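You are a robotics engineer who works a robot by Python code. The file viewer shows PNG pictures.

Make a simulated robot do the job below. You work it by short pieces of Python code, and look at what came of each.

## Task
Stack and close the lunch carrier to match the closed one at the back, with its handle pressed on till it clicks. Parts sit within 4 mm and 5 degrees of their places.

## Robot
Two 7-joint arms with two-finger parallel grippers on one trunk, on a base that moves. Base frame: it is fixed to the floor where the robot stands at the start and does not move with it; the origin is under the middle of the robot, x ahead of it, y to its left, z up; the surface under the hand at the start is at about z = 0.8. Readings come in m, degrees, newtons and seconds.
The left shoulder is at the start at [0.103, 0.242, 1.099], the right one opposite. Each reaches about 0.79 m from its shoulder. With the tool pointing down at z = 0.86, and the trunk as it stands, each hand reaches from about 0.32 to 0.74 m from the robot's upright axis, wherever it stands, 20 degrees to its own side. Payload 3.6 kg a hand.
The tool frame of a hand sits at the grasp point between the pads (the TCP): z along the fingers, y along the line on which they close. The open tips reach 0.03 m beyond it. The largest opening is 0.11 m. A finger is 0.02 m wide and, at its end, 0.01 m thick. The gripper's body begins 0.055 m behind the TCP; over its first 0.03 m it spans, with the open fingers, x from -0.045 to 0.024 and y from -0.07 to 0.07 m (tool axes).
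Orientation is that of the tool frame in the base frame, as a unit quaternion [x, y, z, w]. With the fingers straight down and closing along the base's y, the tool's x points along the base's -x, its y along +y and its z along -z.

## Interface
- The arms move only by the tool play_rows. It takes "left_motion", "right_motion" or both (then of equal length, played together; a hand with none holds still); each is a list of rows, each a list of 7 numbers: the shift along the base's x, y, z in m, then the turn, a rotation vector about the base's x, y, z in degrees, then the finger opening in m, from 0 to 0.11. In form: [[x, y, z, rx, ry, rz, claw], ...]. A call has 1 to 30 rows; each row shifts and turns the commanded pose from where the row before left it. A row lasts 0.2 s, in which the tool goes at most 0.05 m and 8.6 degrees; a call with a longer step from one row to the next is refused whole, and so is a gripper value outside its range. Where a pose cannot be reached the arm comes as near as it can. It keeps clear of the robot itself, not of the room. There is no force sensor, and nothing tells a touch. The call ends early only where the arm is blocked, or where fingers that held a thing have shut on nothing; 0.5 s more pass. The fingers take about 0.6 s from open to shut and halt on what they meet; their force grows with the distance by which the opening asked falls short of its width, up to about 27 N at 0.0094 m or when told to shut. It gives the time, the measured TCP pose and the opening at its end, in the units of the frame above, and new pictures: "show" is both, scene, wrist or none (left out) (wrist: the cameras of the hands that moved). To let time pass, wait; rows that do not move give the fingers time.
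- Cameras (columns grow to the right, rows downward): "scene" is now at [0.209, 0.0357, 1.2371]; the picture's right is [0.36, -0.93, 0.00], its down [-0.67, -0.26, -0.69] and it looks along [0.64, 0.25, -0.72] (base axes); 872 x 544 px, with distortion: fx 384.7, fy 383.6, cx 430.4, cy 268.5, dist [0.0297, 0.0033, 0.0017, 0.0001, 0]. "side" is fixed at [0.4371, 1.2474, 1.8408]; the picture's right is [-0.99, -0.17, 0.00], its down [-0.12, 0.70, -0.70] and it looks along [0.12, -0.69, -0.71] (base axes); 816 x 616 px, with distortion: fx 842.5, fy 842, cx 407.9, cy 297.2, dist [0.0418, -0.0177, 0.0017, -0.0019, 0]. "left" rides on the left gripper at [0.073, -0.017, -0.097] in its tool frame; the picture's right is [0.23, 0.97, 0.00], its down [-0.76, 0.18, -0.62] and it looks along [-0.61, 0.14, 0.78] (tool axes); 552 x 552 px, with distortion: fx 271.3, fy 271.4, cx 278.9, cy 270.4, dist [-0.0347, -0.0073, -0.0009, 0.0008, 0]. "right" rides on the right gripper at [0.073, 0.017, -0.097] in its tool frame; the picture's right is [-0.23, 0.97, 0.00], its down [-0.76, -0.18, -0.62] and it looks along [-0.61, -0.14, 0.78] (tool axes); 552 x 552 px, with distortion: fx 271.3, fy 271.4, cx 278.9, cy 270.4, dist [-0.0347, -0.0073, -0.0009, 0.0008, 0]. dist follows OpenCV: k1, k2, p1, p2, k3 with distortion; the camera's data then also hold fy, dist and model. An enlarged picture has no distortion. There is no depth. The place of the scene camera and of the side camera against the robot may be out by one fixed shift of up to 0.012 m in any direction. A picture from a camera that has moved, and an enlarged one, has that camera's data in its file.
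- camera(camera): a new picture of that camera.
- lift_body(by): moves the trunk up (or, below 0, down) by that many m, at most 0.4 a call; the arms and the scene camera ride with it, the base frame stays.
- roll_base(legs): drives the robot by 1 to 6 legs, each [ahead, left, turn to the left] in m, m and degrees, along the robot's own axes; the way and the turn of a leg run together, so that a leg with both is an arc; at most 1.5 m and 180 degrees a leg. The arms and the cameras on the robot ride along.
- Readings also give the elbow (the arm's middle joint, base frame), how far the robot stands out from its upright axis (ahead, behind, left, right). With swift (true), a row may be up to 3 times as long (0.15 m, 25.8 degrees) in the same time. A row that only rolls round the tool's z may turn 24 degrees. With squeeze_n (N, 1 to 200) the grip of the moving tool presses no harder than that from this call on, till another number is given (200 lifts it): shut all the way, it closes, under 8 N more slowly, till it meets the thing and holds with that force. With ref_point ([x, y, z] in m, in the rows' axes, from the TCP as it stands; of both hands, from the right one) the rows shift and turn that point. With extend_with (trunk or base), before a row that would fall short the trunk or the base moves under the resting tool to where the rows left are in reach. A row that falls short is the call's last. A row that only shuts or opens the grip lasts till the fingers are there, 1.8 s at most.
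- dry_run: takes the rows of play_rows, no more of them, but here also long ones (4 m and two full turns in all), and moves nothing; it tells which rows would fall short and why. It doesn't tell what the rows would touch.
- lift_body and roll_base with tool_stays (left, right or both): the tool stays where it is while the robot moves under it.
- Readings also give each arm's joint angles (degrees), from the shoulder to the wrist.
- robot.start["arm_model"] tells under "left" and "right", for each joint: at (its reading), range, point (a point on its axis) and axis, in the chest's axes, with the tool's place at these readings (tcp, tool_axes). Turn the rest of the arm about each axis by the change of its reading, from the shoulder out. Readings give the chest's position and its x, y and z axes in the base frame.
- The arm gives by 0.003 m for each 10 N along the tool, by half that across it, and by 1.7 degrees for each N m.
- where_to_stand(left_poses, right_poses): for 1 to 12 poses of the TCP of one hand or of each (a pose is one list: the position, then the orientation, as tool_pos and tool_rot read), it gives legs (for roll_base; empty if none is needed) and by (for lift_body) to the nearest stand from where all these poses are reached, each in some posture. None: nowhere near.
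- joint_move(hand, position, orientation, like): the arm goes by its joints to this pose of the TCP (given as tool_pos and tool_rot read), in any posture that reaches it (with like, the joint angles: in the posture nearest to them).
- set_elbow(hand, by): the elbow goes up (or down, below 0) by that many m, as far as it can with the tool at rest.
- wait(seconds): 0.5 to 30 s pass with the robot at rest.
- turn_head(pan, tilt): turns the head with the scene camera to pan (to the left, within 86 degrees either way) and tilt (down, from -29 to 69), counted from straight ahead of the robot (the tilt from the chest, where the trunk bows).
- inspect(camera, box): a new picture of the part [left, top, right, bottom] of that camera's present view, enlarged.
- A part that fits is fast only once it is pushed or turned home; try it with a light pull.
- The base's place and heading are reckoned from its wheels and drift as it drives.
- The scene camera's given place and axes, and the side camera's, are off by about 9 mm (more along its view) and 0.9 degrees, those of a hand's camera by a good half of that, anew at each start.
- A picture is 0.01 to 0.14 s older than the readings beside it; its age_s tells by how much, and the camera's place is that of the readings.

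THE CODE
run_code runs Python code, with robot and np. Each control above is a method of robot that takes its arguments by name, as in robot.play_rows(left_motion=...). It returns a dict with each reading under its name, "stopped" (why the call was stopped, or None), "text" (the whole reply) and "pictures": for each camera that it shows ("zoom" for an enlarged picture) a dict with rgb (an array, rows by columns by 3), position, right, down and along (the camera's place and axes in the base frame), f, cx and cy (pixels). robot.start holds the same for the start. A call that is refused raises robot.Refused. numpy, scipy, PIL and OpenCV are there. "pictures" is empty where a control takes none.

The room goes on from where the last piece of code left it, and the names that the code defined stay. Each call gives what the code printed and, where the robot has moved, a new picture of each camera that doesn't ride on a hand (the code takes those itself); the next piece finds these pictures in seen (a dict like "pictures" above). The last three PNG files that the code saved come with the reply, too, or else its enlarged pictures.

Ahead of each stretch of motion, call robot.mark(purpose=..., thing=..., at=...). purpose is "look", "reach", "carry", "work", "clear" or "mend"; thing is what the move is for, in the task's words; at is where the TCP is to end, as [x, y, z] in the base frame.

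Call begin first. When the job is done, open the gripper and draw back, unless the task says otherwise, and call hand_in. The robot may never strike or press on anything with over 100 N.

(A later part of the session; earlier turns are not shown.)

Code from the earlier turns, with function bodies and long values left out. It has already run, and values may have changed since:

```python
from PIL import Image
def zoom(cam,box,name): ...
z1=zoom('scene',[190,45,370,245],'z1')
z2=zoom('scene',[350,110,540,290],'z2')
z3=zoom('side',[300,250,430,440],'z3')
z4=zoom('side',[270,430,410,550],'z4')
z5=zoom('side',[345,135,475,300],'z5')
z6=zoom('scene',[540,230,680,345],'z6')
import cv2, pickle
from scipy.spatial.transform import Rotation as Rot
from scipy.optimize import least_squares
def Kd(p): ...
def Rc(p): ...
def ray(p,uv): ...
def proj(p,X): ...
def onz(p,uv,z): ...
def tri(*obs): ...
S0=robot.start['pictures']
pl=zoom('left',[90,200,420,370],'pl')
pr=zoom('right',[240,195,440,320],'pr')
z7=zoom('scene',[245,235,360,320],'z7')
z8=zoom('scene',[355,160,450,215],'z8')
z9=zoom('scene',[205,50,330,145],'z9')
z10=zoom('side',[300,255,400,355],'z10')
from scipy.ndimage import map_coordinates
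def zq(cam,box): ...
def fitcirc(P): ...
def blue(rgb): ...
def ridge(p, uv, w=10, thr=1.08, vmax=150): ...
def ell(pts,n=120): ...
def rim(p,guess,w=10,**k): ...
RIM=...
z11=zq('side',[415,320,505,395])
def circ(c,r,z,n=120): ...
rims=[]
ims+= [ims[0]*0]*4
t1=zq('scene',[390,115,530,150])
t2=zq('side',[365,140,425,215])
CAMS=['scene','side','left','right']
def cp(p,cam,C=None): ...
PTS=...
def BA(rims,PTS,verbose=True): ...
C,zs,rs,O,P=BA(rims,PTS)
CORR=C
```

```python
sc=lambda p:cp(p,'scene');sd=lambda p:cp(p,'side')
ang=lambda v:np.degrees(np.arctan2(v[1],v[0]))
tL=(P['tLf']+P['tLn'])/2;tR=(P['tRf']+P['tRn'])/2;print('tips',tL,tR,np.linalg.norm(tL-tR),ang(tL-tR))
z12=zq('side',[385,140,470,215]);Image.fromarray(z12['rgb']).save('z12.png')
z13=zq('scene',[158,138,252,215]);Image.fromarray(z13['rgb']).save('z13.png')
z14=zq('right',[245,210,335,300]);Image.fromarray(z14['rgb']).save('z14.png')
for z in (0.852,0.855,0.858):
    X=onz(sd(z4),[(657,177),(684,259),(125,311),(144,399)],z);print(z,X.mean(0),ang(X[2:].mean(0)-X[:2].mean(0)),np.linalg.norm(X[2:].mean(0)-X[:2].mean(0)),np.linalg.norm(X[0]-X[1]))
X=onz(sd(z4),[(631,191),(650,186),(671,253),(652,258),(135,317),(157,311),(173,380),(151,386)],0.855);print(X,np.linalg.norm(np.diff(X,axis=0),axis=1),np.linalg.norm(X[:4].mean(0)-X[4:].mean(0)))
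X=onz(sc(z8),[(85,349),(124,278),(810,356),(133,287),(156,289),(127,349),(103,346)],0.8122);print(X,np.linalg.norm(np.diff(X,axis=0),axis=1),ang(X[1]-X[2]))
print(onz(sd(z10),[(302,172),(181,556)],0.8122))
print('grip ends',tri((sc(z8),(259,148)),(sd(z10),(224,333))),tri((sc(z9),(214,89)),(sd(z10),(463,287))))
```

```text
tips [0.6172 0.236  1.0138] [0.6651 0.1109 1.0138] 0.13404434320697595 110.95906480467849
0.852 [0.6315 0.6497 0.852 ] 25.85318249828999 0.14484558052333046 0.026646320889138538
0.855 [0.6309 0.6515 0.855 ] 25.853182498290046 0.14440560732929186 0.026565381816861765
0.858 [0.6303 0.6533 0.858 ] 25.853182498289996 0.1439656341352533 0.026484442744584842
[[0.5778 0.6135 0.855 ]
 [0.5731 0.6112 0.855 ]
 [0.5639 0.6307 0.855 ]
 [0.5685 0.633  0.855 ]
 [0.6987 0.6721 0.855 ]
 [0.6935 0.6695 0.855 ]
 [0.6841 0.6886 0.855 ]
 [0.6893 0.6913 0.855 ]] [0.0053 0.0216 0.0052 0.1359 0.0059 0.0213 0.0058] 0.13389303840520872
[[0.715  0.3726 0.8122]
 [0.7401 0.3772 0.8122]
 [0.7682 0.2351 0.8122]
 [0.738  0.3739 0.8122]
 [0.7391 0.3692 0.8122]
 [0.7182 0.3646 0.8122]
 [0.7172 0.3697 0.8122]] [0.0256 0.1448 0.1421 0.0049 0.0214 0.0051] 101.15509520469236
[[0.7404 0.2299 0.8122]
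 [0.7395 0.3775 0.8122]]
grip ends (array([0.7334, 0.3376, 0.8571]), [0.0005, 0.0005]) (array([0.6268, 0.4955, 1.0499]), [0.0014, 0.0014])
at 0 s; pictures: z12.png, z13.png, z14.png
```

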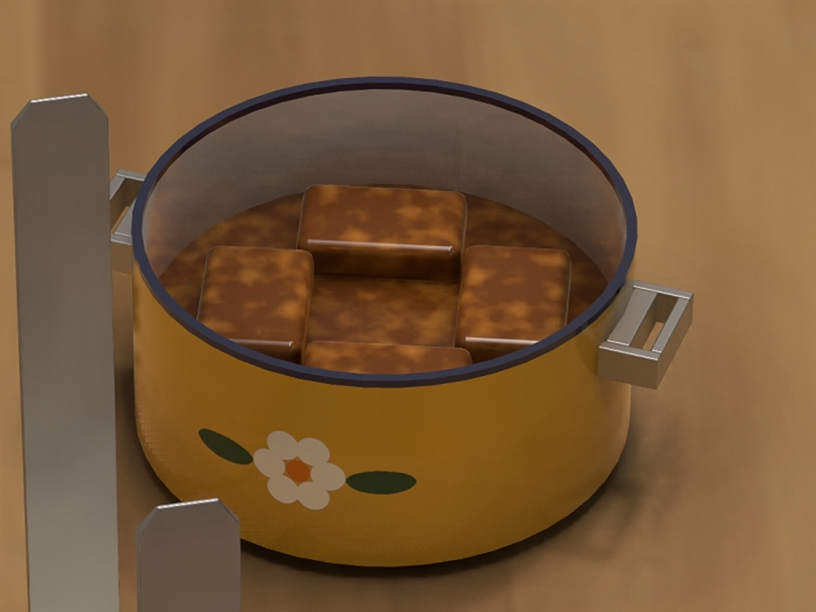

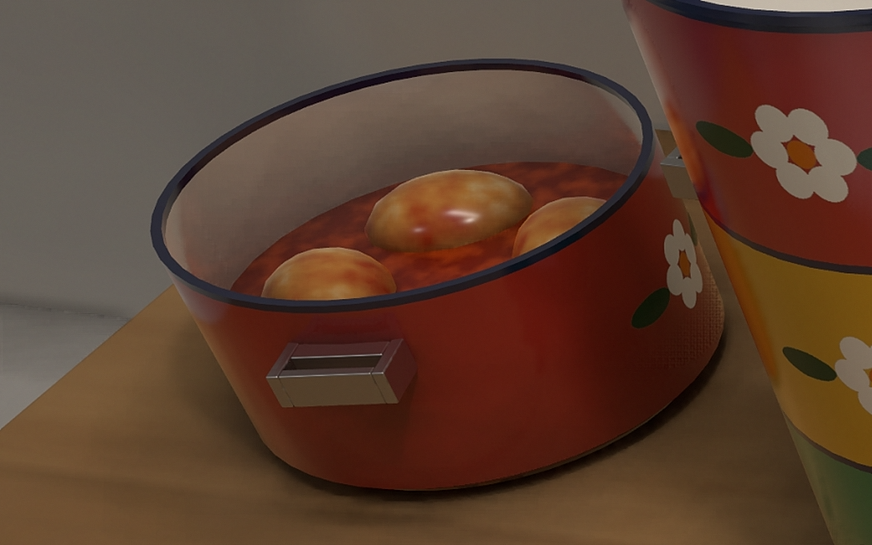

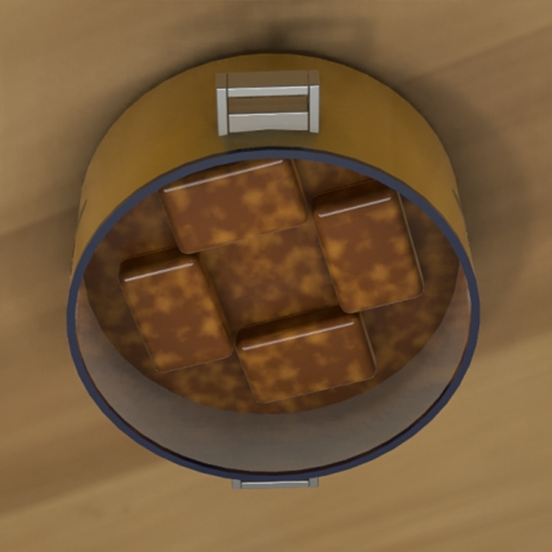

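```python
rt=lambda p:cp(p,'right');lf=lambda p:cp(p,'left')
a=tri((sc(z6),(311,380)),(sd(z12),(658,357)),(rt(z14),(320,86)));b=tri((sc(z6),(415,425)),(sd(z12),(693,290)),(rt(z14),(216,87)));print(a,b)
zl=0.8535
X=np.vstack([onz(rt(z14),[(320,86),(216,87),(319,487),(232,489)],zl)]);print(X.mean(0),ang(X[2:].mean(0)-X[:2].mean(0)),np.linalg.norm(X[2:].mean(0)-X[:2].mean(0)))
print(ang(O['Y']-(a[0]+b[0])[:2]/2))
def oncyl(p,uv,c,r,far=True):
    o,v=ray(p,uv);d=o[:2]-c;A=v[:2]@v[:2];B=2*d@v[:2];Cc=d@d-r*r
    t=(-B+(1 if far else -1)*np.sqrt(B*B-4*A*Cc))/2/A;return o+t*v
print('sauce Y',oncyl(rt(z14),(275,414),O['Y'],0.056),oncyl(sc(z6),(560,222),O['Y'],0.056))
print('tofu top',tri((sc(z6),(578,330)),(sd(z12),(463,196))),tri((sc(z6),(580,237)),(sd(z12),(309,187))))
print('sauce R',oncyl(sd(z4),(420,143),O['R'],0.056),oncyl(sc(z13),(530,162),O['R'],0.056))
print('bottom Y',oncyl(sd(z12),(380,566),O['Y'],0.056,False),oncyl(sc(z6),(350,474),O['Y'],0.056,False))
print('model seams',[oncyl(sc(z1),u,O['M'],0.059,False) for u in [(410,263),(430,357),(460,437)]],oncyl(sc(z1),(480,512),O['M'],0.056,False))
print('table corners',onz(sd(S0['side']),[(582,577),(243,589),(490,78),(300,81)],0.804),onz(sc(S0['scene']),[(2,312),(871,470)],0.804))
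print('robot base front',onz(sd(S0['side']),[(597,420),(596,470)],0.25), onz(sd(S0['side']),[(667,240)],0.85))
def Q(yy,tilt=0):
    # fingers down, tool y at heading yy; tilt about tool y
    R=Rot.from_euler('z',yy-90,degrees=True)*Rot.from_quat([0,1,0,0])*Rot.from_euler('y',tilt,degrees=True);return R
def U(a): return np.array([np.cos(np.radians(a)),np.sin(np.radians(a)),0])
def pose(p,R): return [float(x) for x in list(p)+list(R.as_quat())]
G=np.r_[O['G'],0];Y=np.r_[O['Y'],0];Rd=np.r_[O['R'],0];L=np.r_[O['L'],0];Z=np.array([0,0,1.])
rp=[pose(Y+.058*U(-101)+.877*Z,Q(79)),pose(G+.058*U(201)+1.055*Z,Q(21)),pose(G+.058*U(201)+.933*Z,Q(21))]
lp=[pose(Rd+.058*U(116)+.877*Z,Q(116)),pose(G+.058*U(201)+1.055*Z,Q(201)),pose(G+.058*U(201)+.99*Z,Q(201))]
print(robot.where_to_stand(right_poses=rp)['text'])
print(robot.where_to_stand(left_poses=lp)['text'])
print(robot.where_to_stand(left_poses=lp,right_poses=rp)['text'])
print(robot.where_to_stand(left_poses=lp+[pose([.7415,.304,.87],Q(191))],right_poses=rp)['text'])
print(robot.where_to_stand(left_poses=lp,right_poses=rp+[pose([.7415,.304,.87],Q(11))])['text'])
```

```text
(array([ 0.5532, -0.0293,  0.8546]), [0.0006, 0.0001, 0.0007]) (array([ 0.548 , -0.0561,  0.8544]), [0.0003, 0.0002, 0.0004])
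[ 0.6226 -0.0562  0.8535] -10.935847742632156 0.14546374931892775
-10.950026967519227
sauce Y [ 0.6772 -0.0661  0.837 ] [ 0.6622 -0.0955  0.8328]
tofu top (array([ 0.6084, -0.0981,  0.844 ]), [0.0002, 0.0002]) (array([ 0.6461, -0.0976,  0.8431]), [0.0002, 0.0002])
sauce R [0.6407 0.595  0.8355] [0.6829 0.6727 0.8348]
bottom Y [ 0.6138 -0.0011  0.8071] [ 0.5662 -0.0523  0.8064]
model seams [array([0.5875, 0.4255, 0.9717]), array([0.5846, 0.4296, 0.9173]), array([0.5858, 0.4278, 0.8633])] [0.5865 0.4321 0.8039]
table corners [[ 0.3012  0.7027  0.804 ]
 [ 0.7297  0.7881  0.804 ]
 [ 0.5342 -0.5029  0.804 ]
 [ 0.967  -0.4207  0.804 ]] [[ 0.2999  0.699   0.804 ]
 [ 0.5004 -0.324   0.804 ]]
robot base front [[0.201  0.0197 0.25  ]
 [0.2026 0.1566 0.25  ]] [[0.1704 0.0675 0.85  ]]
legs: [[0.15, 0.075, 0.0]]
by: 0.0
legs: [[0.225, 0.075, 0.0]]
by: 0.0
legs: [[0.225, 0.075, 0.0]]
by: 0.0
legs: [[0.225, 0.075, 0.0]]
by: 0.0
legs: [[0.225, 0.15, 0.0], [0.0, 0.0, 30.0]]
by: 0.1
at 0 s; pictures: scene, side
```

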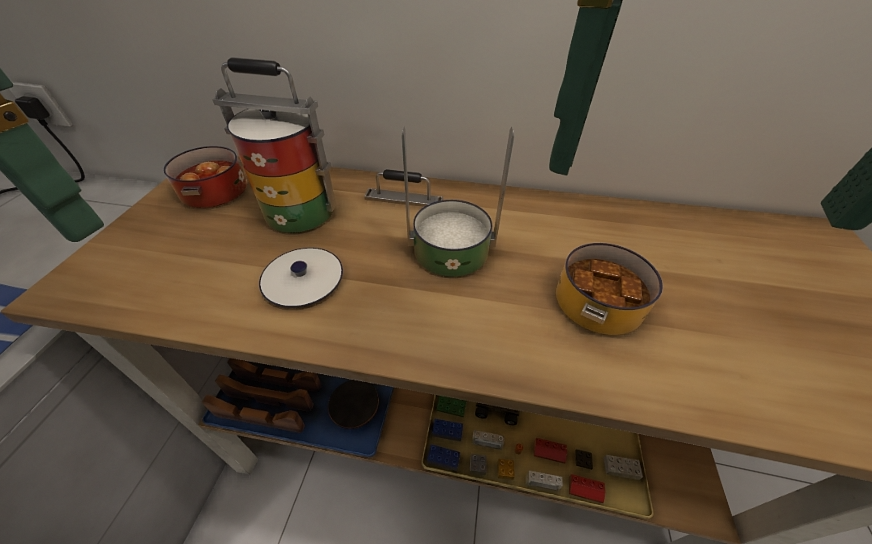

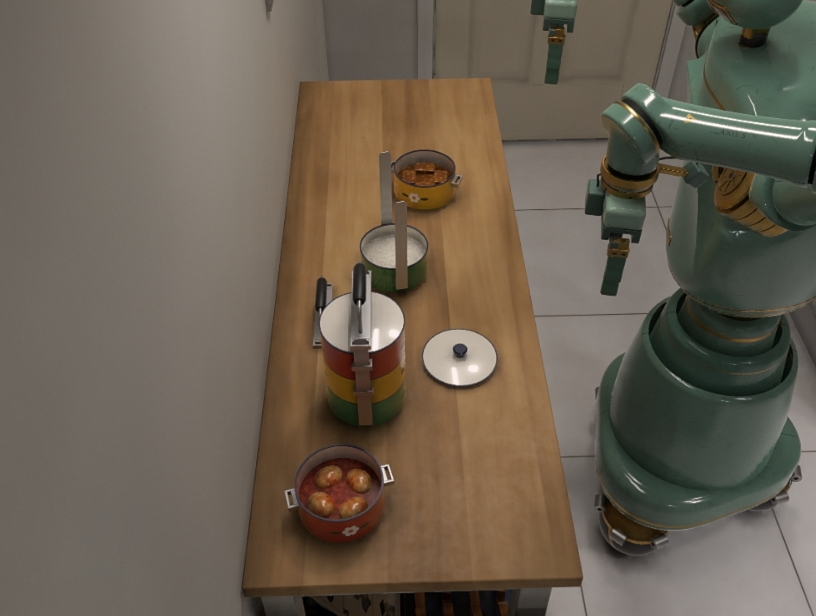

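```python
h1=zq('side',[560,110,730,310]);im=h1['rgb'].copy()
for X in (S0['left']['position'],robot.start['left_tool_pos']):
    u=proj(sd(h1),X);cv2.circle(im,tuple(int(a) for a in u),5,(255,0,0),-1)
Image.fromarray(im).save('h1.png')
h2=zq('side',[560,340,816,600]);Image.fromarray(h2['rgb']).save('h2.png')
h3=zq('side',[180,420,420,616]);Image.fromarray(h3['rgb']).save('h3.png')
```

```text
at 0 s; pictures: h1.png, h2.png, h3.png
```

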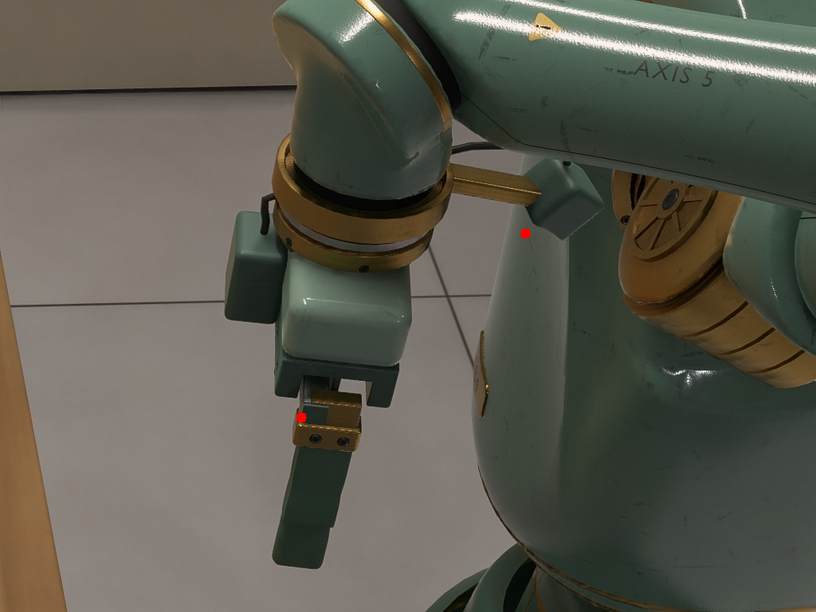

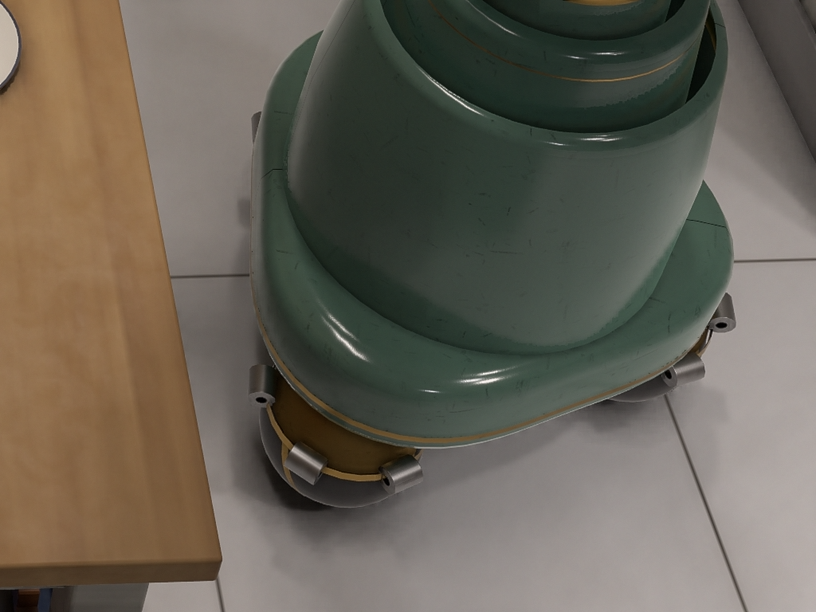

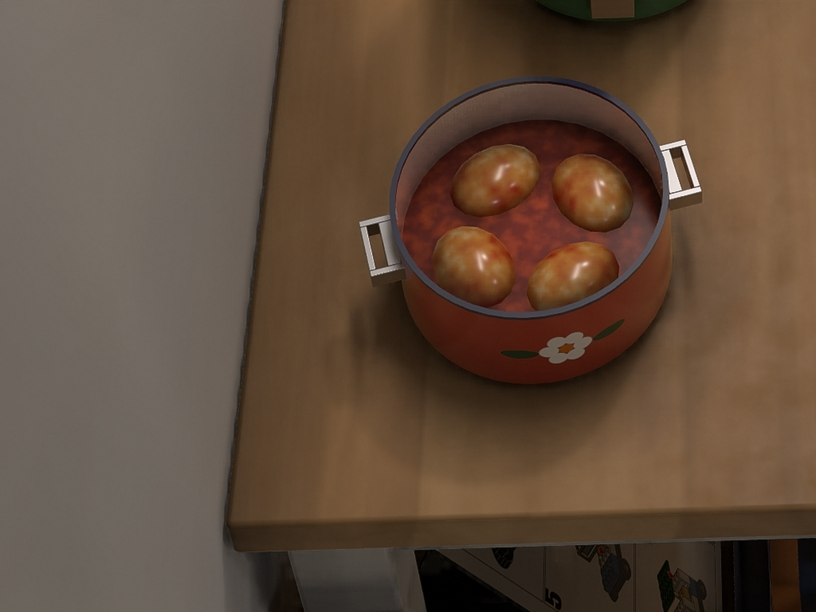

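```python
ST=robot.start
def cur(h): return np.array(ST[h+'_tool_pos']),Rot.from_quat(ST[h+'_tool_rot'])
def longrows(p,R,way):
    rows=[]
    for q,S,w in way:
        rows.append([*map(float,q-p),*map(float,(S*R.inv()).as_rotvec(degrees=True)),w]);p,R=q,S
    return rows
def nt(n,t,z=0): return n*U(11)+t*U(101)+z*Z
def emu(way,b,hd):
    Rb=Rot.from_euler('z',-hd,degrees=True);return [(Rb.apply(q-b),Rb*S,w) for q,S,w in way]
H=np.array([.7413,.3038,0])
wr=[(Y+.058*U(-101)+.93*Z,Q(79),.03),(Y+.058*U(-101)+.877*Z,Q(79),.03),(Y+.058*U(-101)+1.0*Z,Q(70),.03),(G+.058*U(201)+1.11*Z,Q(21),.03),(G+.058*U(201)+.93*Z,Q(21),.03),(G+.058*U(201)+1.05*Z,Q(21),.03),(L+.9*Z,Q(70),.03),(L+.85*Z,Q(70),.03),(G+1.08*Z,Q(70),.03)]
wl=[(Rd+.058*U(116)+.93*Z,Q(116),.03),(Rd+.058*U(116)+.877*Z,Q(116),.03),(Rd+.058*U(116)+1.*Z,Q(116),.03),(nt(.5,.37,1.1),Q(160),.03),(G+.058*U(201)+1.11*Z,Q(201),.03),(G+.058*U(201)+.985*Z,Q(201),.03),(G+.058*U(201)+1.05*Z,Q(201),.03),(L+.85*Z,Q(191),.03),(G+1.08*Z,Q(191),.03),(H+1.05*Z,Q(191),.03),(H+.86*Z,Q(191),.03),(H+1.09*Z,Q(191),.03),(G+1.09*Z,Q(201),.03)]
b=nt(.17,.06)
r=robot.dry_run(right_motion=longrows(*cur('right'),emu(wr,b,11)));print(r['text'],r.keys())
r=robot.dry_run(left_motion=longrows(*cur('left'),emu(wl,b,11)));print(r['text'])
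```

```text
every row is in reach dict_keys(['stopped', 'text', 'every row is in reach', 'pictures'])
left hand would fall short: row 4, 5, 6, 7, 8, 9, 10, 11, 12, 13 (row 4: joint 5 at its end (1 is at the shoulder); short by 0.023 m and 3.0 degrees; another posture of the arm reaches the last pose; with extend_with the robot looks for a place from which the rows are in reach)
at 0 s; pictures: scene, side
```

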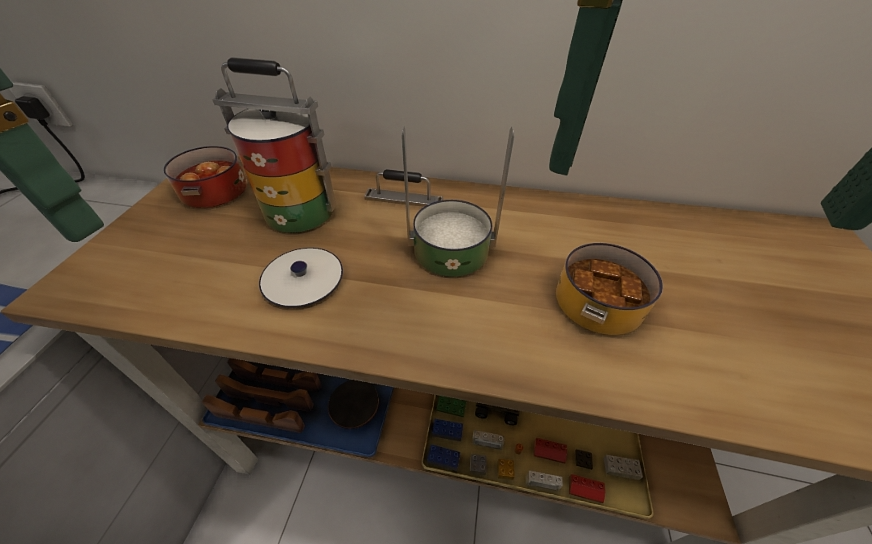

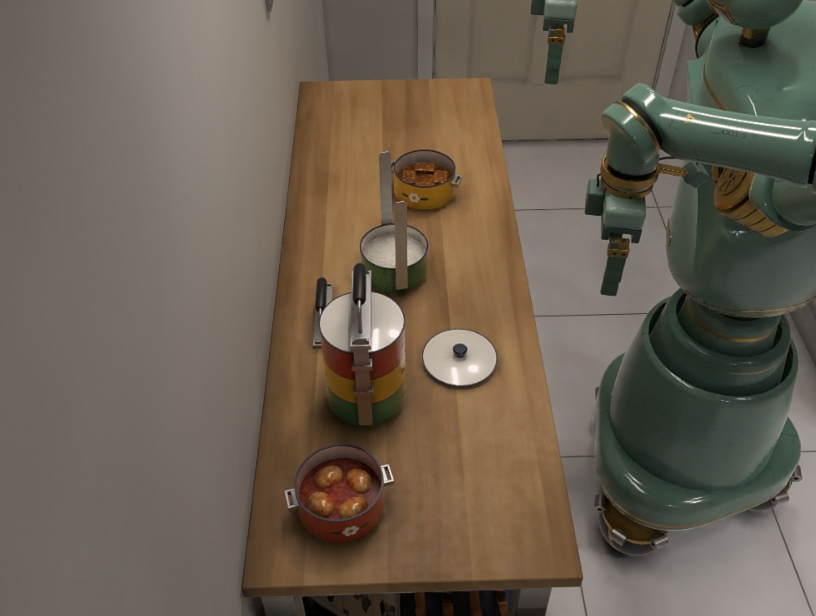

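```python
AM=robot.start['arm_model']
def fk(h,q,chest=None):
    m=AM[h];R=np.eye(3);t=np.zeros(3);pts=[]
    for a,p,d in zip(m['axis'],m['point'],np.radians(np.array(q)-m['at'])):
        p=np.array(p);a=np.array(a)/np.linalg.norm(a);pts.append(R@p+t)
        J=cv2.Rodrigues(a*d)[0];t=t+R@(p-J@p);R=R@J
    cpn,ca=chest or (np.array(ST['chest position']),np.array(ST['chest axes']).T)
    return cpn+ca@(R@m['tcp']+t),ca@R@np.array(m['tool_axes']).T,cpn+np.array(pts)@ca.T
for h in('left','right'):
    p,R,pts=fk(h,ST[h+'_joint angles']);print(p,Rot.from_matrix(R).as_quat(),pts[3],pts[5])
def ik(h,p,R,q0,chest=None,w=0.002,mid=0.0):
    lo,hi=np.array(AM[h]['range']).T;Rm=R.as_matrix();q0=np.clip(q0,lo+1e-3,hi-1e-3)
    def f(q):
        a,B,_=fk(h,q,chest);return np.r_[(a-p)*100,cv2.Rodrigues(B@Rm.T)[0].ravel()*20,w*(q-q0),mid*((q-(lo+hi)/2)/((hi-lo)/2))**3]
    s=least_squares(f,q0,bounds=(lo,hi),max_nfev=60);return s.x,np.linalg.norm(s.fun[:6])
rng=np.random.default_rng(0)
W=emu(wl,b,11)
lo,hi=np.array(AM['left']['range']).T
for i in (1,4,10):
    print('pose',i);seen_=[]
    for k in range(25):
        q,e=ik('left',W[i][0],W[i][1],rng.uniform(lo,hi),w=0,mid=0.1)
        if e<0.05 and not any(np.abs(q-s).max()<10 for s in seen_): seen_.append(q);print(q.round(0),fk('left',q)[2][3])
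def trace(h,way,q,chest=None):
    p,R,_=fk(h,q,chest);R=Rot.from_matrix(R)
    for a,S,_ in way:
        for s in np.linspace(0,1,7)[1:]:
            q,e=ik(h,p+(a-p)*s,Rot.from_rotvec((S*R.inv()).as_rotvec()*s)*R,q,chest,mid=0.03)
        print(a,q.round(0),round(e,2),'elbow',fk(h,q,chest)[2][3]);p,R=a,S
trace('right',emu(wr,b,11),np.array(ST['right_joint angles']))
```

```text
[0.3095 0.3801 1.0918] [-0.0001  1.      0.0013  0.0019] [0.0343 0.4696 1.3019] [0.3088 0.3796 1.2818]
[ 0.41   -0.0249  1.1527] [-0.0004  1.      0.0001 -0.0004] [ 0.3394 -0.3018  1.2964] [ 0.4101 -0.0249  1.3427]
pose 1
[ 61.  39.  -2.  67. 138. 162. 109.] [0.3037 0.4345 0.9562]
[117.   4. 120.  67. -93. -81. -24.] [0.4073 0.2854 1.1598]
[ 103.   -1.   95.   67.  -59. -103.  -19.] [0.4156 0.2636 1.0917]
[-44. 133.  18.  67. -66.  71. 169.] [0.3027 0.4639 1.1917]
[  90.   62.  -74.   67. -133.  111.  163.] [0.2698 0.5041 1.0664]
[  73.   57.  -44.   67.  112. -126.   61.] [0.2739 0.4921 1.0225]
[109.   0. 106.  67.  51.  93. 102.] [0.4144 0.2692 1.1221]
[  79.   60.  -56.   67.  115. -119.   58.] [0.2711 0.4988 1.0411]
[  97.   63.  -86.   67. -125.  106.  166.] [0.2702 0.5053 1.082 ]
[ 95.  -1.  83.  67.  63. 114.  92.] [0.4128 0.2642 1.0574]
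[-52. 124.  39.  67. 139. -82.  39.] [0.2854 0.4887 1.158 ]
[117.   3. 119.  67.  41.  82. 109.] [0.4081 0.2839 1.1572]
pose 4
[135.   8. -91.  89. -97. 116. -37.] [0.3699 0.2574 1.2627]
pose 10
[  65.  -23.    8.   66.   48. -160.  164.] [0.3479 0.1223 0.9432]
[  70.    1.  -32.   66.   96. -155. -172.] [0.3784 0.2289 0.9498]
[  71.    1.  -32.   66.  145.  154. -123.] [0.3786 0.2294 0.9501]
[ 106.   15. -105.   66.  126.  -94.  168.] [0.4118 0.2948 1.1048]
[ 105.   15. -103.   66. -112.   94.  -68.] [0.4117 0.2954 1.102 ]
[  65.  -20.    3.   66.   89.  164. -158.] [0.3511 0.1351 0.9392]
[ 0.4081 -0.2879  0.93  ] [ 123.   68. -108.  130. -117.  104. -130.] 0.0 elbow [ 0.2391 -0.5224  1.1381]
[ 0.4081 -0.2879  0.877 ] [ 115.   68. -110.  129. -121.   96. -126.] 0.0 elbow [ 0.2449 -0.5215  1.1186]
[ 0.4081 -0.2879  1.    ] [ 127.   67.  -98.  127. -114.  118. -129.] 0.0 elbow [ 0.2387 -0.52    1.1538]
[ 0.4354 -0.0221  1.11  ] [ 129.   16.  -83.   96. -107.  125.  -60.] 0.0 elbow [ 0.3795 -0.2988  1.2358]
[ 0.4354 -0.0221  0.93  ] [ 107.   18.  -90.  108. -122.  110.  -45.] 0.0 elbow [ 0.4086 -0.3103  1.1177]
[ 0.4354 -0.0221  1.05  ] [ 122.   17.  -84.  102. -111.  119.  -53.] 0.0 elbow [ 0.3941 -0.3054  1.1973]
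[0.3916 0.1992 0.9   ] [ 102.  -23.  -90.   70. -127.  109.  -91.] 0.28 elbow [ 0.3789 -0.0939  1.0911]
[0.3916 0.1992 0.85  ] [  92.  -23.  -90.   69. -137.  109.  -92.] 0.3 elbow [ 0.3734 -0.0939  1.0438]
[ 0.4925 -0.012   1.08  ] [ 123.   12.  -84.   84. -117.  127. -118.] 0.0 elbow [ 0.3964 -0.2771  1.2042]
at 0 s; pictures: none, as the robot has not moved
```

```python
wl2=[(Rd+.058*U(116)+1.0*Z,Q(116),.03),(Rd+.058*U(116)+.877*Z,Q(116),.03),(Rd+.058*U(116)+.95*Z,Q(116),.03),(nt(.55,.47,1.05),Q(85),.03),(nt(.58,.27,1.11),Q(50),.03),(G+.058*U(21)+1.11*Z,Q(21),.03),(G+.058*U(21)+.985*Z,Q(21),.03),(G+.058*U(21)+1.07*Z,Q(21),.03),(L+1.*Z,Q(40),.03),(L+.85*Z,Q(40),.03),(G+1.09*Z,Q(21),.03),(G+1.01*Z,Q(21),.03),(H+1.07*Z,Q(11),.03),(H+.86*Z,Q(11),.03),(H+1.09*Z,Q(11),.03),(G+1.09*Z,Q(21),.03)]
r=robot.dry_run(left_motion=longrows(*cur('left'),emu(wl2,b,11)));print(r['text'])
trace('left',emu(wl2,b,11),np.array(ST['left_joint angles']))
print()
q,e=ik('left',*emu(wl2,b,11)[0][:2],np.array([110,60,-90,67,115,-105,58]));trace('left',emu(wl2,b,11),q)
print()
wr2=wr[:6]+[(H+1.07*Z,Q(11),.03),(H+.86*Z,Q(11),.03),(H+1.09*Z,Q(11),.03),(G+1.09*Z,Q(21),.03)]
r=robot.dry_run(right_motion=longrows(*cur('right'),emu(wr2,b,11)));print(r['text'])
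```

```text
left hand would fall short: row 6, 7, 8, 9, 11, 12, 13, 14, 15, 16 (row 6: joint 2 at its end (1 is at the shoulder); short by 0.159 m and 18.0 degrees; another posture of the arm reaches the last pose; with extend_with the robot looks for a place from which the rows are in reach)
[0.5591 0.5138 1.    ] [-32. 133.  21.  64. 158. -92.  37.] 0.0 elbow [0.2777 0.4626 1.235 ]
[0.5591 0.5138 0.877 ] [-46. 130.  23.  67. 149. -74.  31.] 0.0 elbow [0.2974 0.4717 1.1834]
[0.5591 0.5138 0.95  ] [-38. 129.  27.  67. 150. -87.  37.] 0.0 elbow [0.2801 0.4756 1.2073]
[0.38 0.41 1.05] [  22.  118.    2.  119.  151. -103.   43.] 0.0 elbow [0.1106 0.5154 1.2498]
[0.41 0.21 1.11] [ -17.  135.   57.  116.  164. -105.   40.] 0.01 elbow [0.2373 0.4424 1.298 ]
[ 0.5496 -0.0019  1.11  ] [-52. 147.  90. 100. 138. -93.  17.] 11.11 elbow [0.3561 0.3862 1.2134]
[ 0.5496 -0.0019  0.985 ] [-66. 147.  88. 105. 123. -86.  17.] 9.95 elbow [0.3762 0.3862 1.1491]
[ 0.5496 -0.0019  1.07  ] [-57. 147.  90. 102. 133. -91.  17.] 10.6 elbow [0.3646 0.3862 1.1922]
[0.3916 0.1992 1.    ] [ -56.  127.   86.  130.  144. -112.   53.] 0.0 elbow [0.3    0.4732 1.1724]
[0.3916 0.1992 0.85  ] [-63. 130.  61. 132. 109. -84.  44.] 0.0 elbow [0.3213 0.4622 1.1383]
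[ 0.4925 -0.012   1.09  ] [-52. 147.  90. 108. 139. -92.  24.] 9.93 elbow [0.3552 0.3862 1.2154]
[ 0.4925 -0.012   1.01  ] [-63. 147.  90. 112. 128. -89.  25.] 9.3 elbow [0.3727 0.3862 1.1654]
[0.6156 0.0968 1.07  ] [ -59.  147.   90.   87.  136. -104.   -2.] 7.22 elbow [0.3674 0.3862 1.1842]
[0.6156 0.0968 0.86  ] [-66. 147.  68.  93. 116. -71. -13.] 7.31 elbow [0.3769 0.388  1.1389]
[0.6156 0.0968 1.09  ] [ -57.  147.   90.   86.  138. -105.   -2.] 7.54 elbow [0.364  0.3862 1.1939]
[ 0.4925 -0.012   1.09  ] [-52. 147.  90. 108. 139. -92.  24.] 9.93 elbow [0.3552 0.3862 1.2154]

[0.5591 0.5138 1.    ] [ 116.   61.  -93.   64.  136. -125.   62.] 0.0 elbow [0.2749 0.5001 1.1369]
[0.5591 0.5138 0.877 ] [  99.   63.  -90.   67.  122. -104.   52.] 0.0 elbow [0.2704 0.5054 1.0871]
[0.5591 0.5138 0.95  ] [ 105.   63.  -84.   67.  128. -120.   60.] 0.0 elbow [0.2718 0.5048 1.1059]
[0.38 0.41 1.05] [ 138.   85.  -98.  119.  164. -145.   79.] 0.01 elbow [0.1522 0.5489 1.1277]
[0.41 0.21 1.11] [ 153.   48. -110.  116.  164. -114.   50.] 0.01 elbow [0.2587 0.4546 1.2672]
[ 0.5496 -0.0019  1.11  ] [ 131.    3.  -96.   61.  159. -123.   22.] 0.0 elbow [0.3821 0.2267 1.2413]
[ 0.5496 -0.0019  0.985 ] [ 117.    7.  -95.   74.  139. -109.   22.] 0.0 elbow [0.4086 0.2508 1.1683]
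[ 0.5496 -0.0019  1.07  ] [ 124.    5.  -92.   67.  151. -121.   25.] 0.0 elbow [0.396  0.2384 1.2107]
[0.3916 0.1992 1.    ] [ 123.   53.  -93.  130.  145. -113.   53.] 0.0 elbow [0.301  0.4733 1.1695]
[0.3916 0.1992 0.85  ] [  97.   54.  -95.  132.  111. -102.   50.] 0.0 elbow [0.3096 0.4749 1.0719]
[ 0.4925 -0.012   1.09  ] [ 126.    8.  -87.   80.  154. -124.   38.] 0.0 elbow [0.3914 0.2529 1.2215]
[ 0.4925 -0.012   1.01  ] [ 116.    9.  -88.   87.  141. -116.   37.] 0.0 elbow [0.4076 0.2631 1.17  ]
[0.6156 0.0968 1.07  ] [ 118.   12.  -84.   57.  146. -133.    5.] 0.0 elbow [0.4036 0.2771 1.1806]
[0.6156 0.0968 0.86  ] [  94.   16.  -83.   66.  116. -110.   -5.] 0.0 elbow [0.4076 0.2981 1.0522]
[0.6156 0.0968 1.09  ] [ 121.   11.  -85.   53.  150. -135.    6.] 0.0 elbow [0.4004 0.2701 1.1938]
[ 0.4925 -0.012   1.09  ] [ 127.    8.  -88.   80.  155. -122.   36.] 0.0 elbow [0.3896 0.253  1.2256]

right hand would fall short: row 7, 8, 9 (row 7: joint 2 at its end (1 is at the shoulder); short by 0.034 m and 2.0 degrees; another posture of the arm reaches the last pose; with extend_with the robot looks for a place from which the rows are in reach)
at 0 s; pictures: scene, side
```

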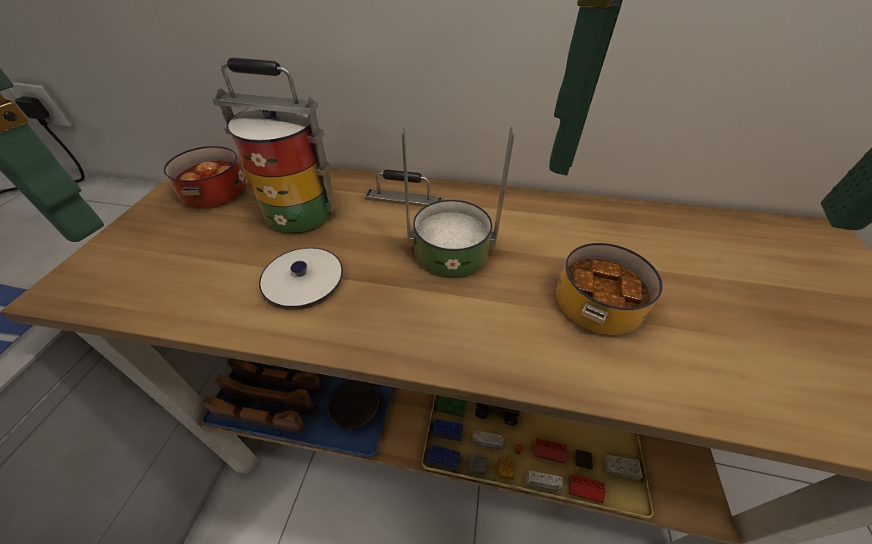

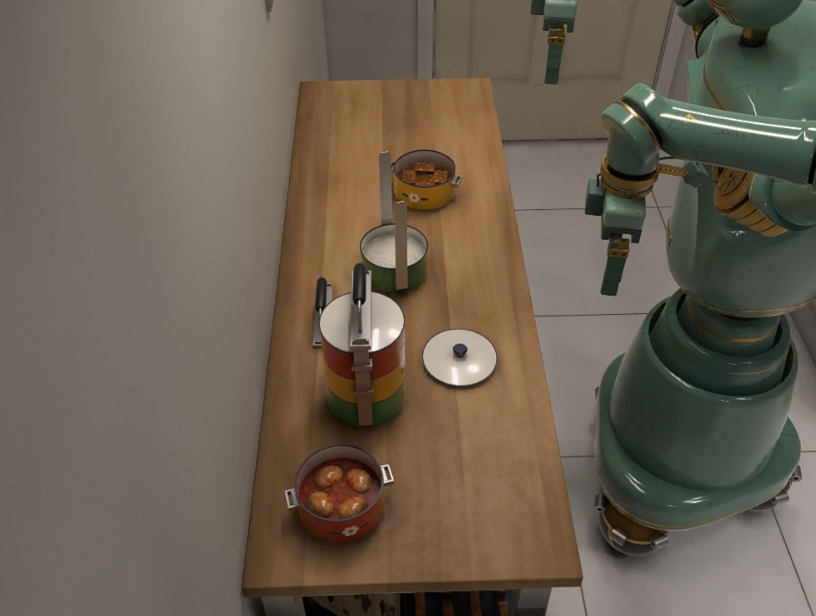

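```python
def tont(X): X=np.atleast_2d(X);return np.c_[X@U(11),X@U(101),X[:,2]]
print('wall foot',tont(onz(sd(S0['side']),[(330,76),(328,58)],0.0)), tont(onz(sc(S0['scene']),[(100,177),(150,181)],0.0)))
w1=zq('left',[470,280,552,410]);w2=zq('scene',[0,70,170,200])
Image.fromarray(w1['rgb']).save('w1.png');Image.fromarray(w2['rgb']).save('w2.png')
b=nt(.17,.015)
r=robot.dry_run(right_motion=longrows(*cur('right'),emu(wr[:6],b,11)));print(r['text'])
q,e=ik('left',*emu(wl2,b,11)[0][:2],np.array([130,55,-110,67,125,-105,58]));trace('left',emu(wl2,b,11),q)
```

```text
wall foot [[ 0.9049 -1.982   0.    ]
 [ 0.9184 -2.1279  0.    ]] [[1.7279 2.1832 0.    ]
 [1.7485 1.8933 0.    ]]
every row is in reach
[0.5591 0.5588 1.    ] [ 123.   59. -106.   53.  138. -119.   48.] 0.0 elbow [0.2793 0.4942 1.1531]
[0.5591 0.5588 0.877 ] [ 108.   61. -106.   56.  128.  -98.   39.] 0.0 elbow [0.2781 0.5007 1.105 ]
[0.5591 0.5588 0.95  ] [ 112.   62.  -96.   56.  130. -114.   47.] 0.0 elbow [0.276  0.5011 1.122 ]
[0.38  0.455 1.05 ] [ 158.   88. -118.  114.  164. -149.   73.] 0.02 elbow [0.135  0.5518 1.12  ]
[0.41  0.255 1.11 ] [ 162.   53. -122.  116.  164. -113.   40.] 0.01 elbow [0.2236 0.4744 1.2697]
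[0.5496 0.0431 1.11  ] [ 135.   10. -102.   69.  161. -118.   16.] 0.0 elbow [0.3725 0.268  1.2569]
[0.5496 0.0431 0.985 ] [ 121.   14. -101.   81.  140. -104.   17.] 0.0 elbow [0.4002 0.2908 1.1855]
[0.5496 0.0431 1.07  ] [ 128.   13.  -98.   74.  152. -116.   20.] 0.0 elbow [0.3875 0.2803 1.2247]
[0.3916 0.2442 1.    ] [ 129.   62.  -99.  131.  145. -113.   45.] 0.0 elbow [0.2613 0.5019 1.1696]
[0.3916 0.2442 0.85  ] [ 104.   62. -104.  133.  110.  -96.   40.] 0.0 elbow [0.2741 0.5033 1.0933]
[0.4925 0.033  1.09  ] [ 130.   15.  -92.   87.  155. -119.   32.] 0.0 elbow [0.3796 0.2959 1.2359]
[0.4925 0.033  1.01  ] [ 120.   17.  -92.   94.  142. -112.   33.] 0.0 elbow [0.3975 0.306  1.1847]
[0.6156 0.1418 1.07  ] [ 120.   19.  -89.   61.  148. -130.    1.] 0.0 elbow [0.3943 0.3142 1.1888]
[0.6156 0.1418 0.86  ] [  97.   23.  -88.   70.  118. -106.   -9.] 0.0 elbow [0.4002 0.3345 1.0649]
[0.6156 0.1418 1.09  ] [ 123.   18.  -89.   58.  151. -133.    1.] 0.0 elbow [0.3924 0.3075 1.1996]
[0.4925 0.033  1.09  ] [ 129.   16.  -91.   87.  155. -120.   34.] 0.0 elbow [0.3817 0.296  1.2316]
at 0 s; pictures: scene, side, w1.png, w2.png
```

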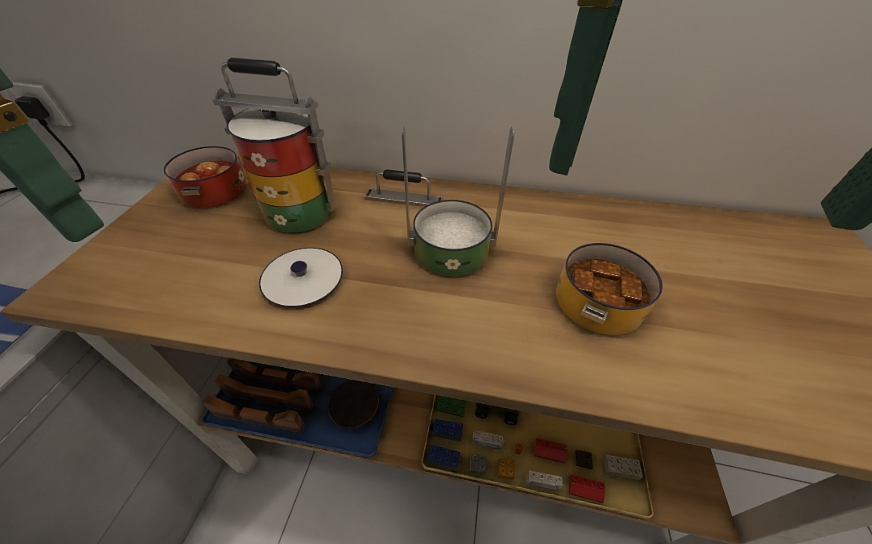

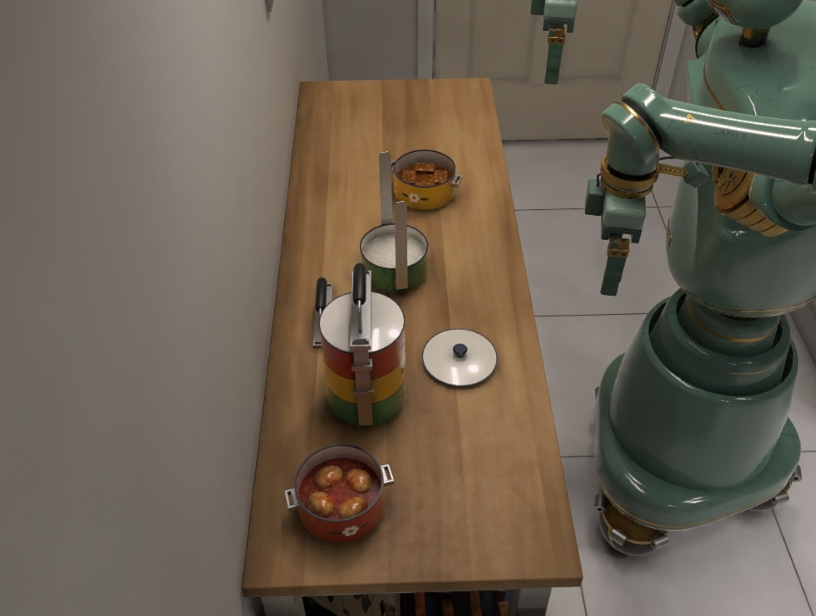

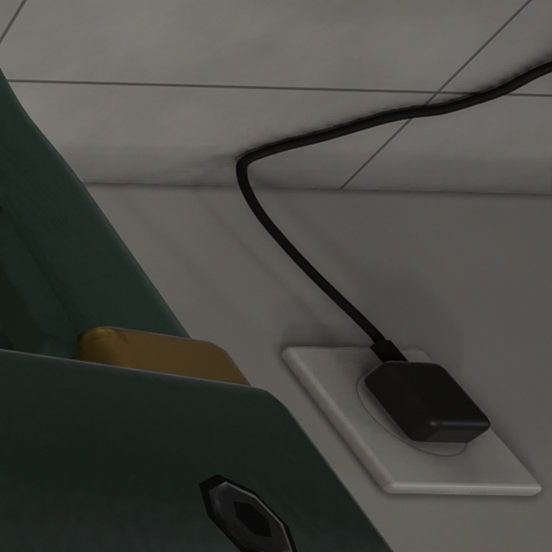

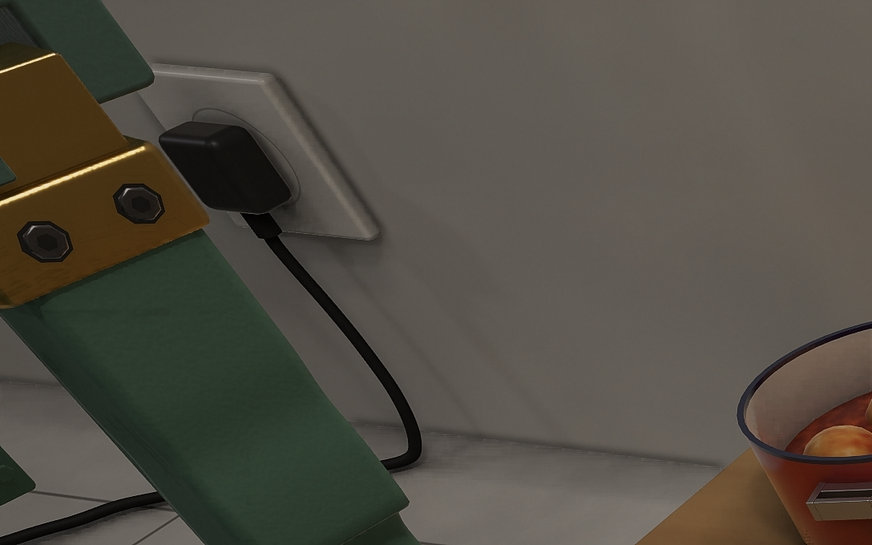

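```python
for a_,b_ in (((282,350),(378,238)),((388,492),(272,73))):
    X,e=tri((lf(w1),a_),(sc(w2),b_));print('wall',tont(X),e)
b=nt(.17,.025);d=Rot.from_euler('z',-5.55,degrees=True).apply(b-[-.0027,.0011,0])
robot.mark(purpose='reach',thing='yellow pot of the lunch carrier',at=[float(x) for x in Y+.058*U(-101)+.877*Z])
ST=robot.roll_base(legs=[[float(d[0]),float(d[1]),10.9]]);print(ST['text'])
```

```text
wall [[0.8825 0.9327 0.8255]] [0.0024, 0.0024]
wall [[0.8848 0.9328 0.9109]] [0.0023, 0.0023]
time_s: 2.7
left_tool_pos: [0.3949, 0.488, 1.0913]
left_tool_rot: [-0.096, 0.995, 0.001, 0.002]
left_width: 0.1099
left_joint angles: [39.8, 133.6, -9.4, 129.8, 163.8, -98.3, 52.4]
left_elbow: [0.1108, 0.5256, 1.2996]
right_tool_pos: [0.5727, 0.1107, 1.1507]
right_tool_rot: [-0.096, 0.995, 0.001, 0.0]
right_width: 0.1098
right_joint angles: [143.4, 16.2, -92.0, 95.0, -90.3, 117.6, -139.4]
right_elbow: [0.5548, -0.1755, 1.2928]
trunk travel left (down, up): [-0.216, 0.547]
robot x, y, heading: [0.161, 0.0577, 11.0]
stands out: [0.469, 0.305, 0.547, 0.357]
chest position: [0.2473, 0.0711, 1.1025]
chest axes: [[0.9548, 0.1852, -0.2326], [-0.1904, 0.9817, 0.0001], [0.2283, 0.0442, 0.9726]]
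head pan, tilt: [21.4, 46.3]
at 3 s; pictures: scene, side
```

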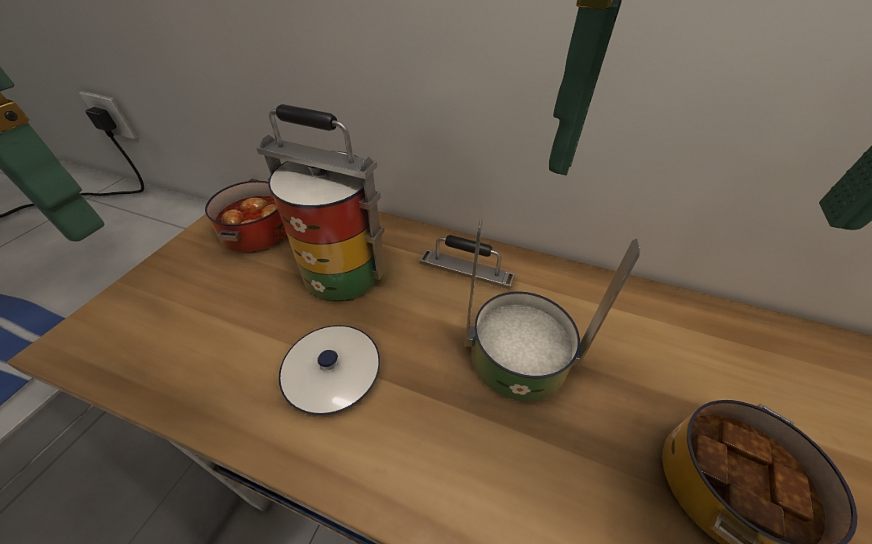

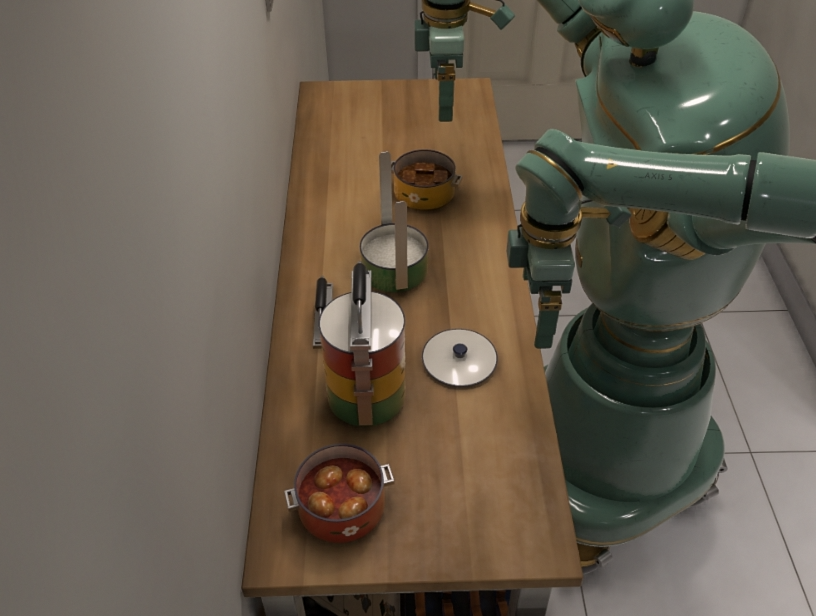

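```python
SZ={'scene':(872,544),'side':(816,616),'left':(552,552),'right':(552,552)}
def look(cam,X,m=8):
    p=robot.camera(camera=cam)['pictures'][cam];u=proj(cp(p,cam),np.atleast_2d(X));W,Hh=SZ[cam]
    box=[max(0,u[:,0].min()-m),max(0,u[:,1].min()-m),min(W,u[:,0].max()+m),min(Hh,u[:,1].max()+m)]
    return zq(cam,[int(round(x)) for x in box])
def draw(p,cam=None,X=None,uv=None):
    im=p['rgb'].copy()
    if X is not None:
        for u in proj(cp(p,cam),np.atleast_2d(X)):
            if np.abs(u).max()<3000: cv2.circle(im,(int(round(u[0]*8)),int(round(u[1]*8))),10,(255,0,255),-1,cv2.LINE_AA,3)
    if uv is not None:
        for u in uv: cv2.circle(im,(int(round(u[0])),int(round(u[1]))),1,(0,255,0),-1)
    return im
def save(n,*ims):
    Hh=max(i.shape[0] for i in ims);Image.fromarray(np.hstack([np.pad(i,((0,Hh-i.shape[0]),(0,0),(0,0))) for i in ims])).save(n+'.png')
def orim(o): g={'L':1,'M':2}.get(o,0);return circ(O[o],rs[min(g,1)],zs[g])
new={}
for cam,o in [('scene','G'),('scene','Y'),('scene','L'),('scene','R'),('right','G'),('left','L'),('left','R')]:
    new[cam,o]=look(cam,orim(o))
a1=look('scene',[P[k] for k in('tLf','tLn','tRf','tRn')]);a2=look('scene',[H+.08*U(101)+.8*Z,H-.085*U(101)+.8*Z,H+.87*Z])
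save('a',np.vstack([draw(a1,'scene',[P[k] for k in('tLf','tLn','tRf','tRn')]),draw(a2,'scene',P['hLf'])]))
fr=robot.camera(camera='right')['pictures']['right'];fl=robot.camera(camera='left')['pictures']['left']
save('b',draw(fr),draw(fl))
save('c',*[draw(new[k],k[0],orim(k[1])[::3]) for k in [('right','G'),('left','L'),('left','R')]])
```

```text
at 3 s; pictures: a.png, b.png, c.png
```

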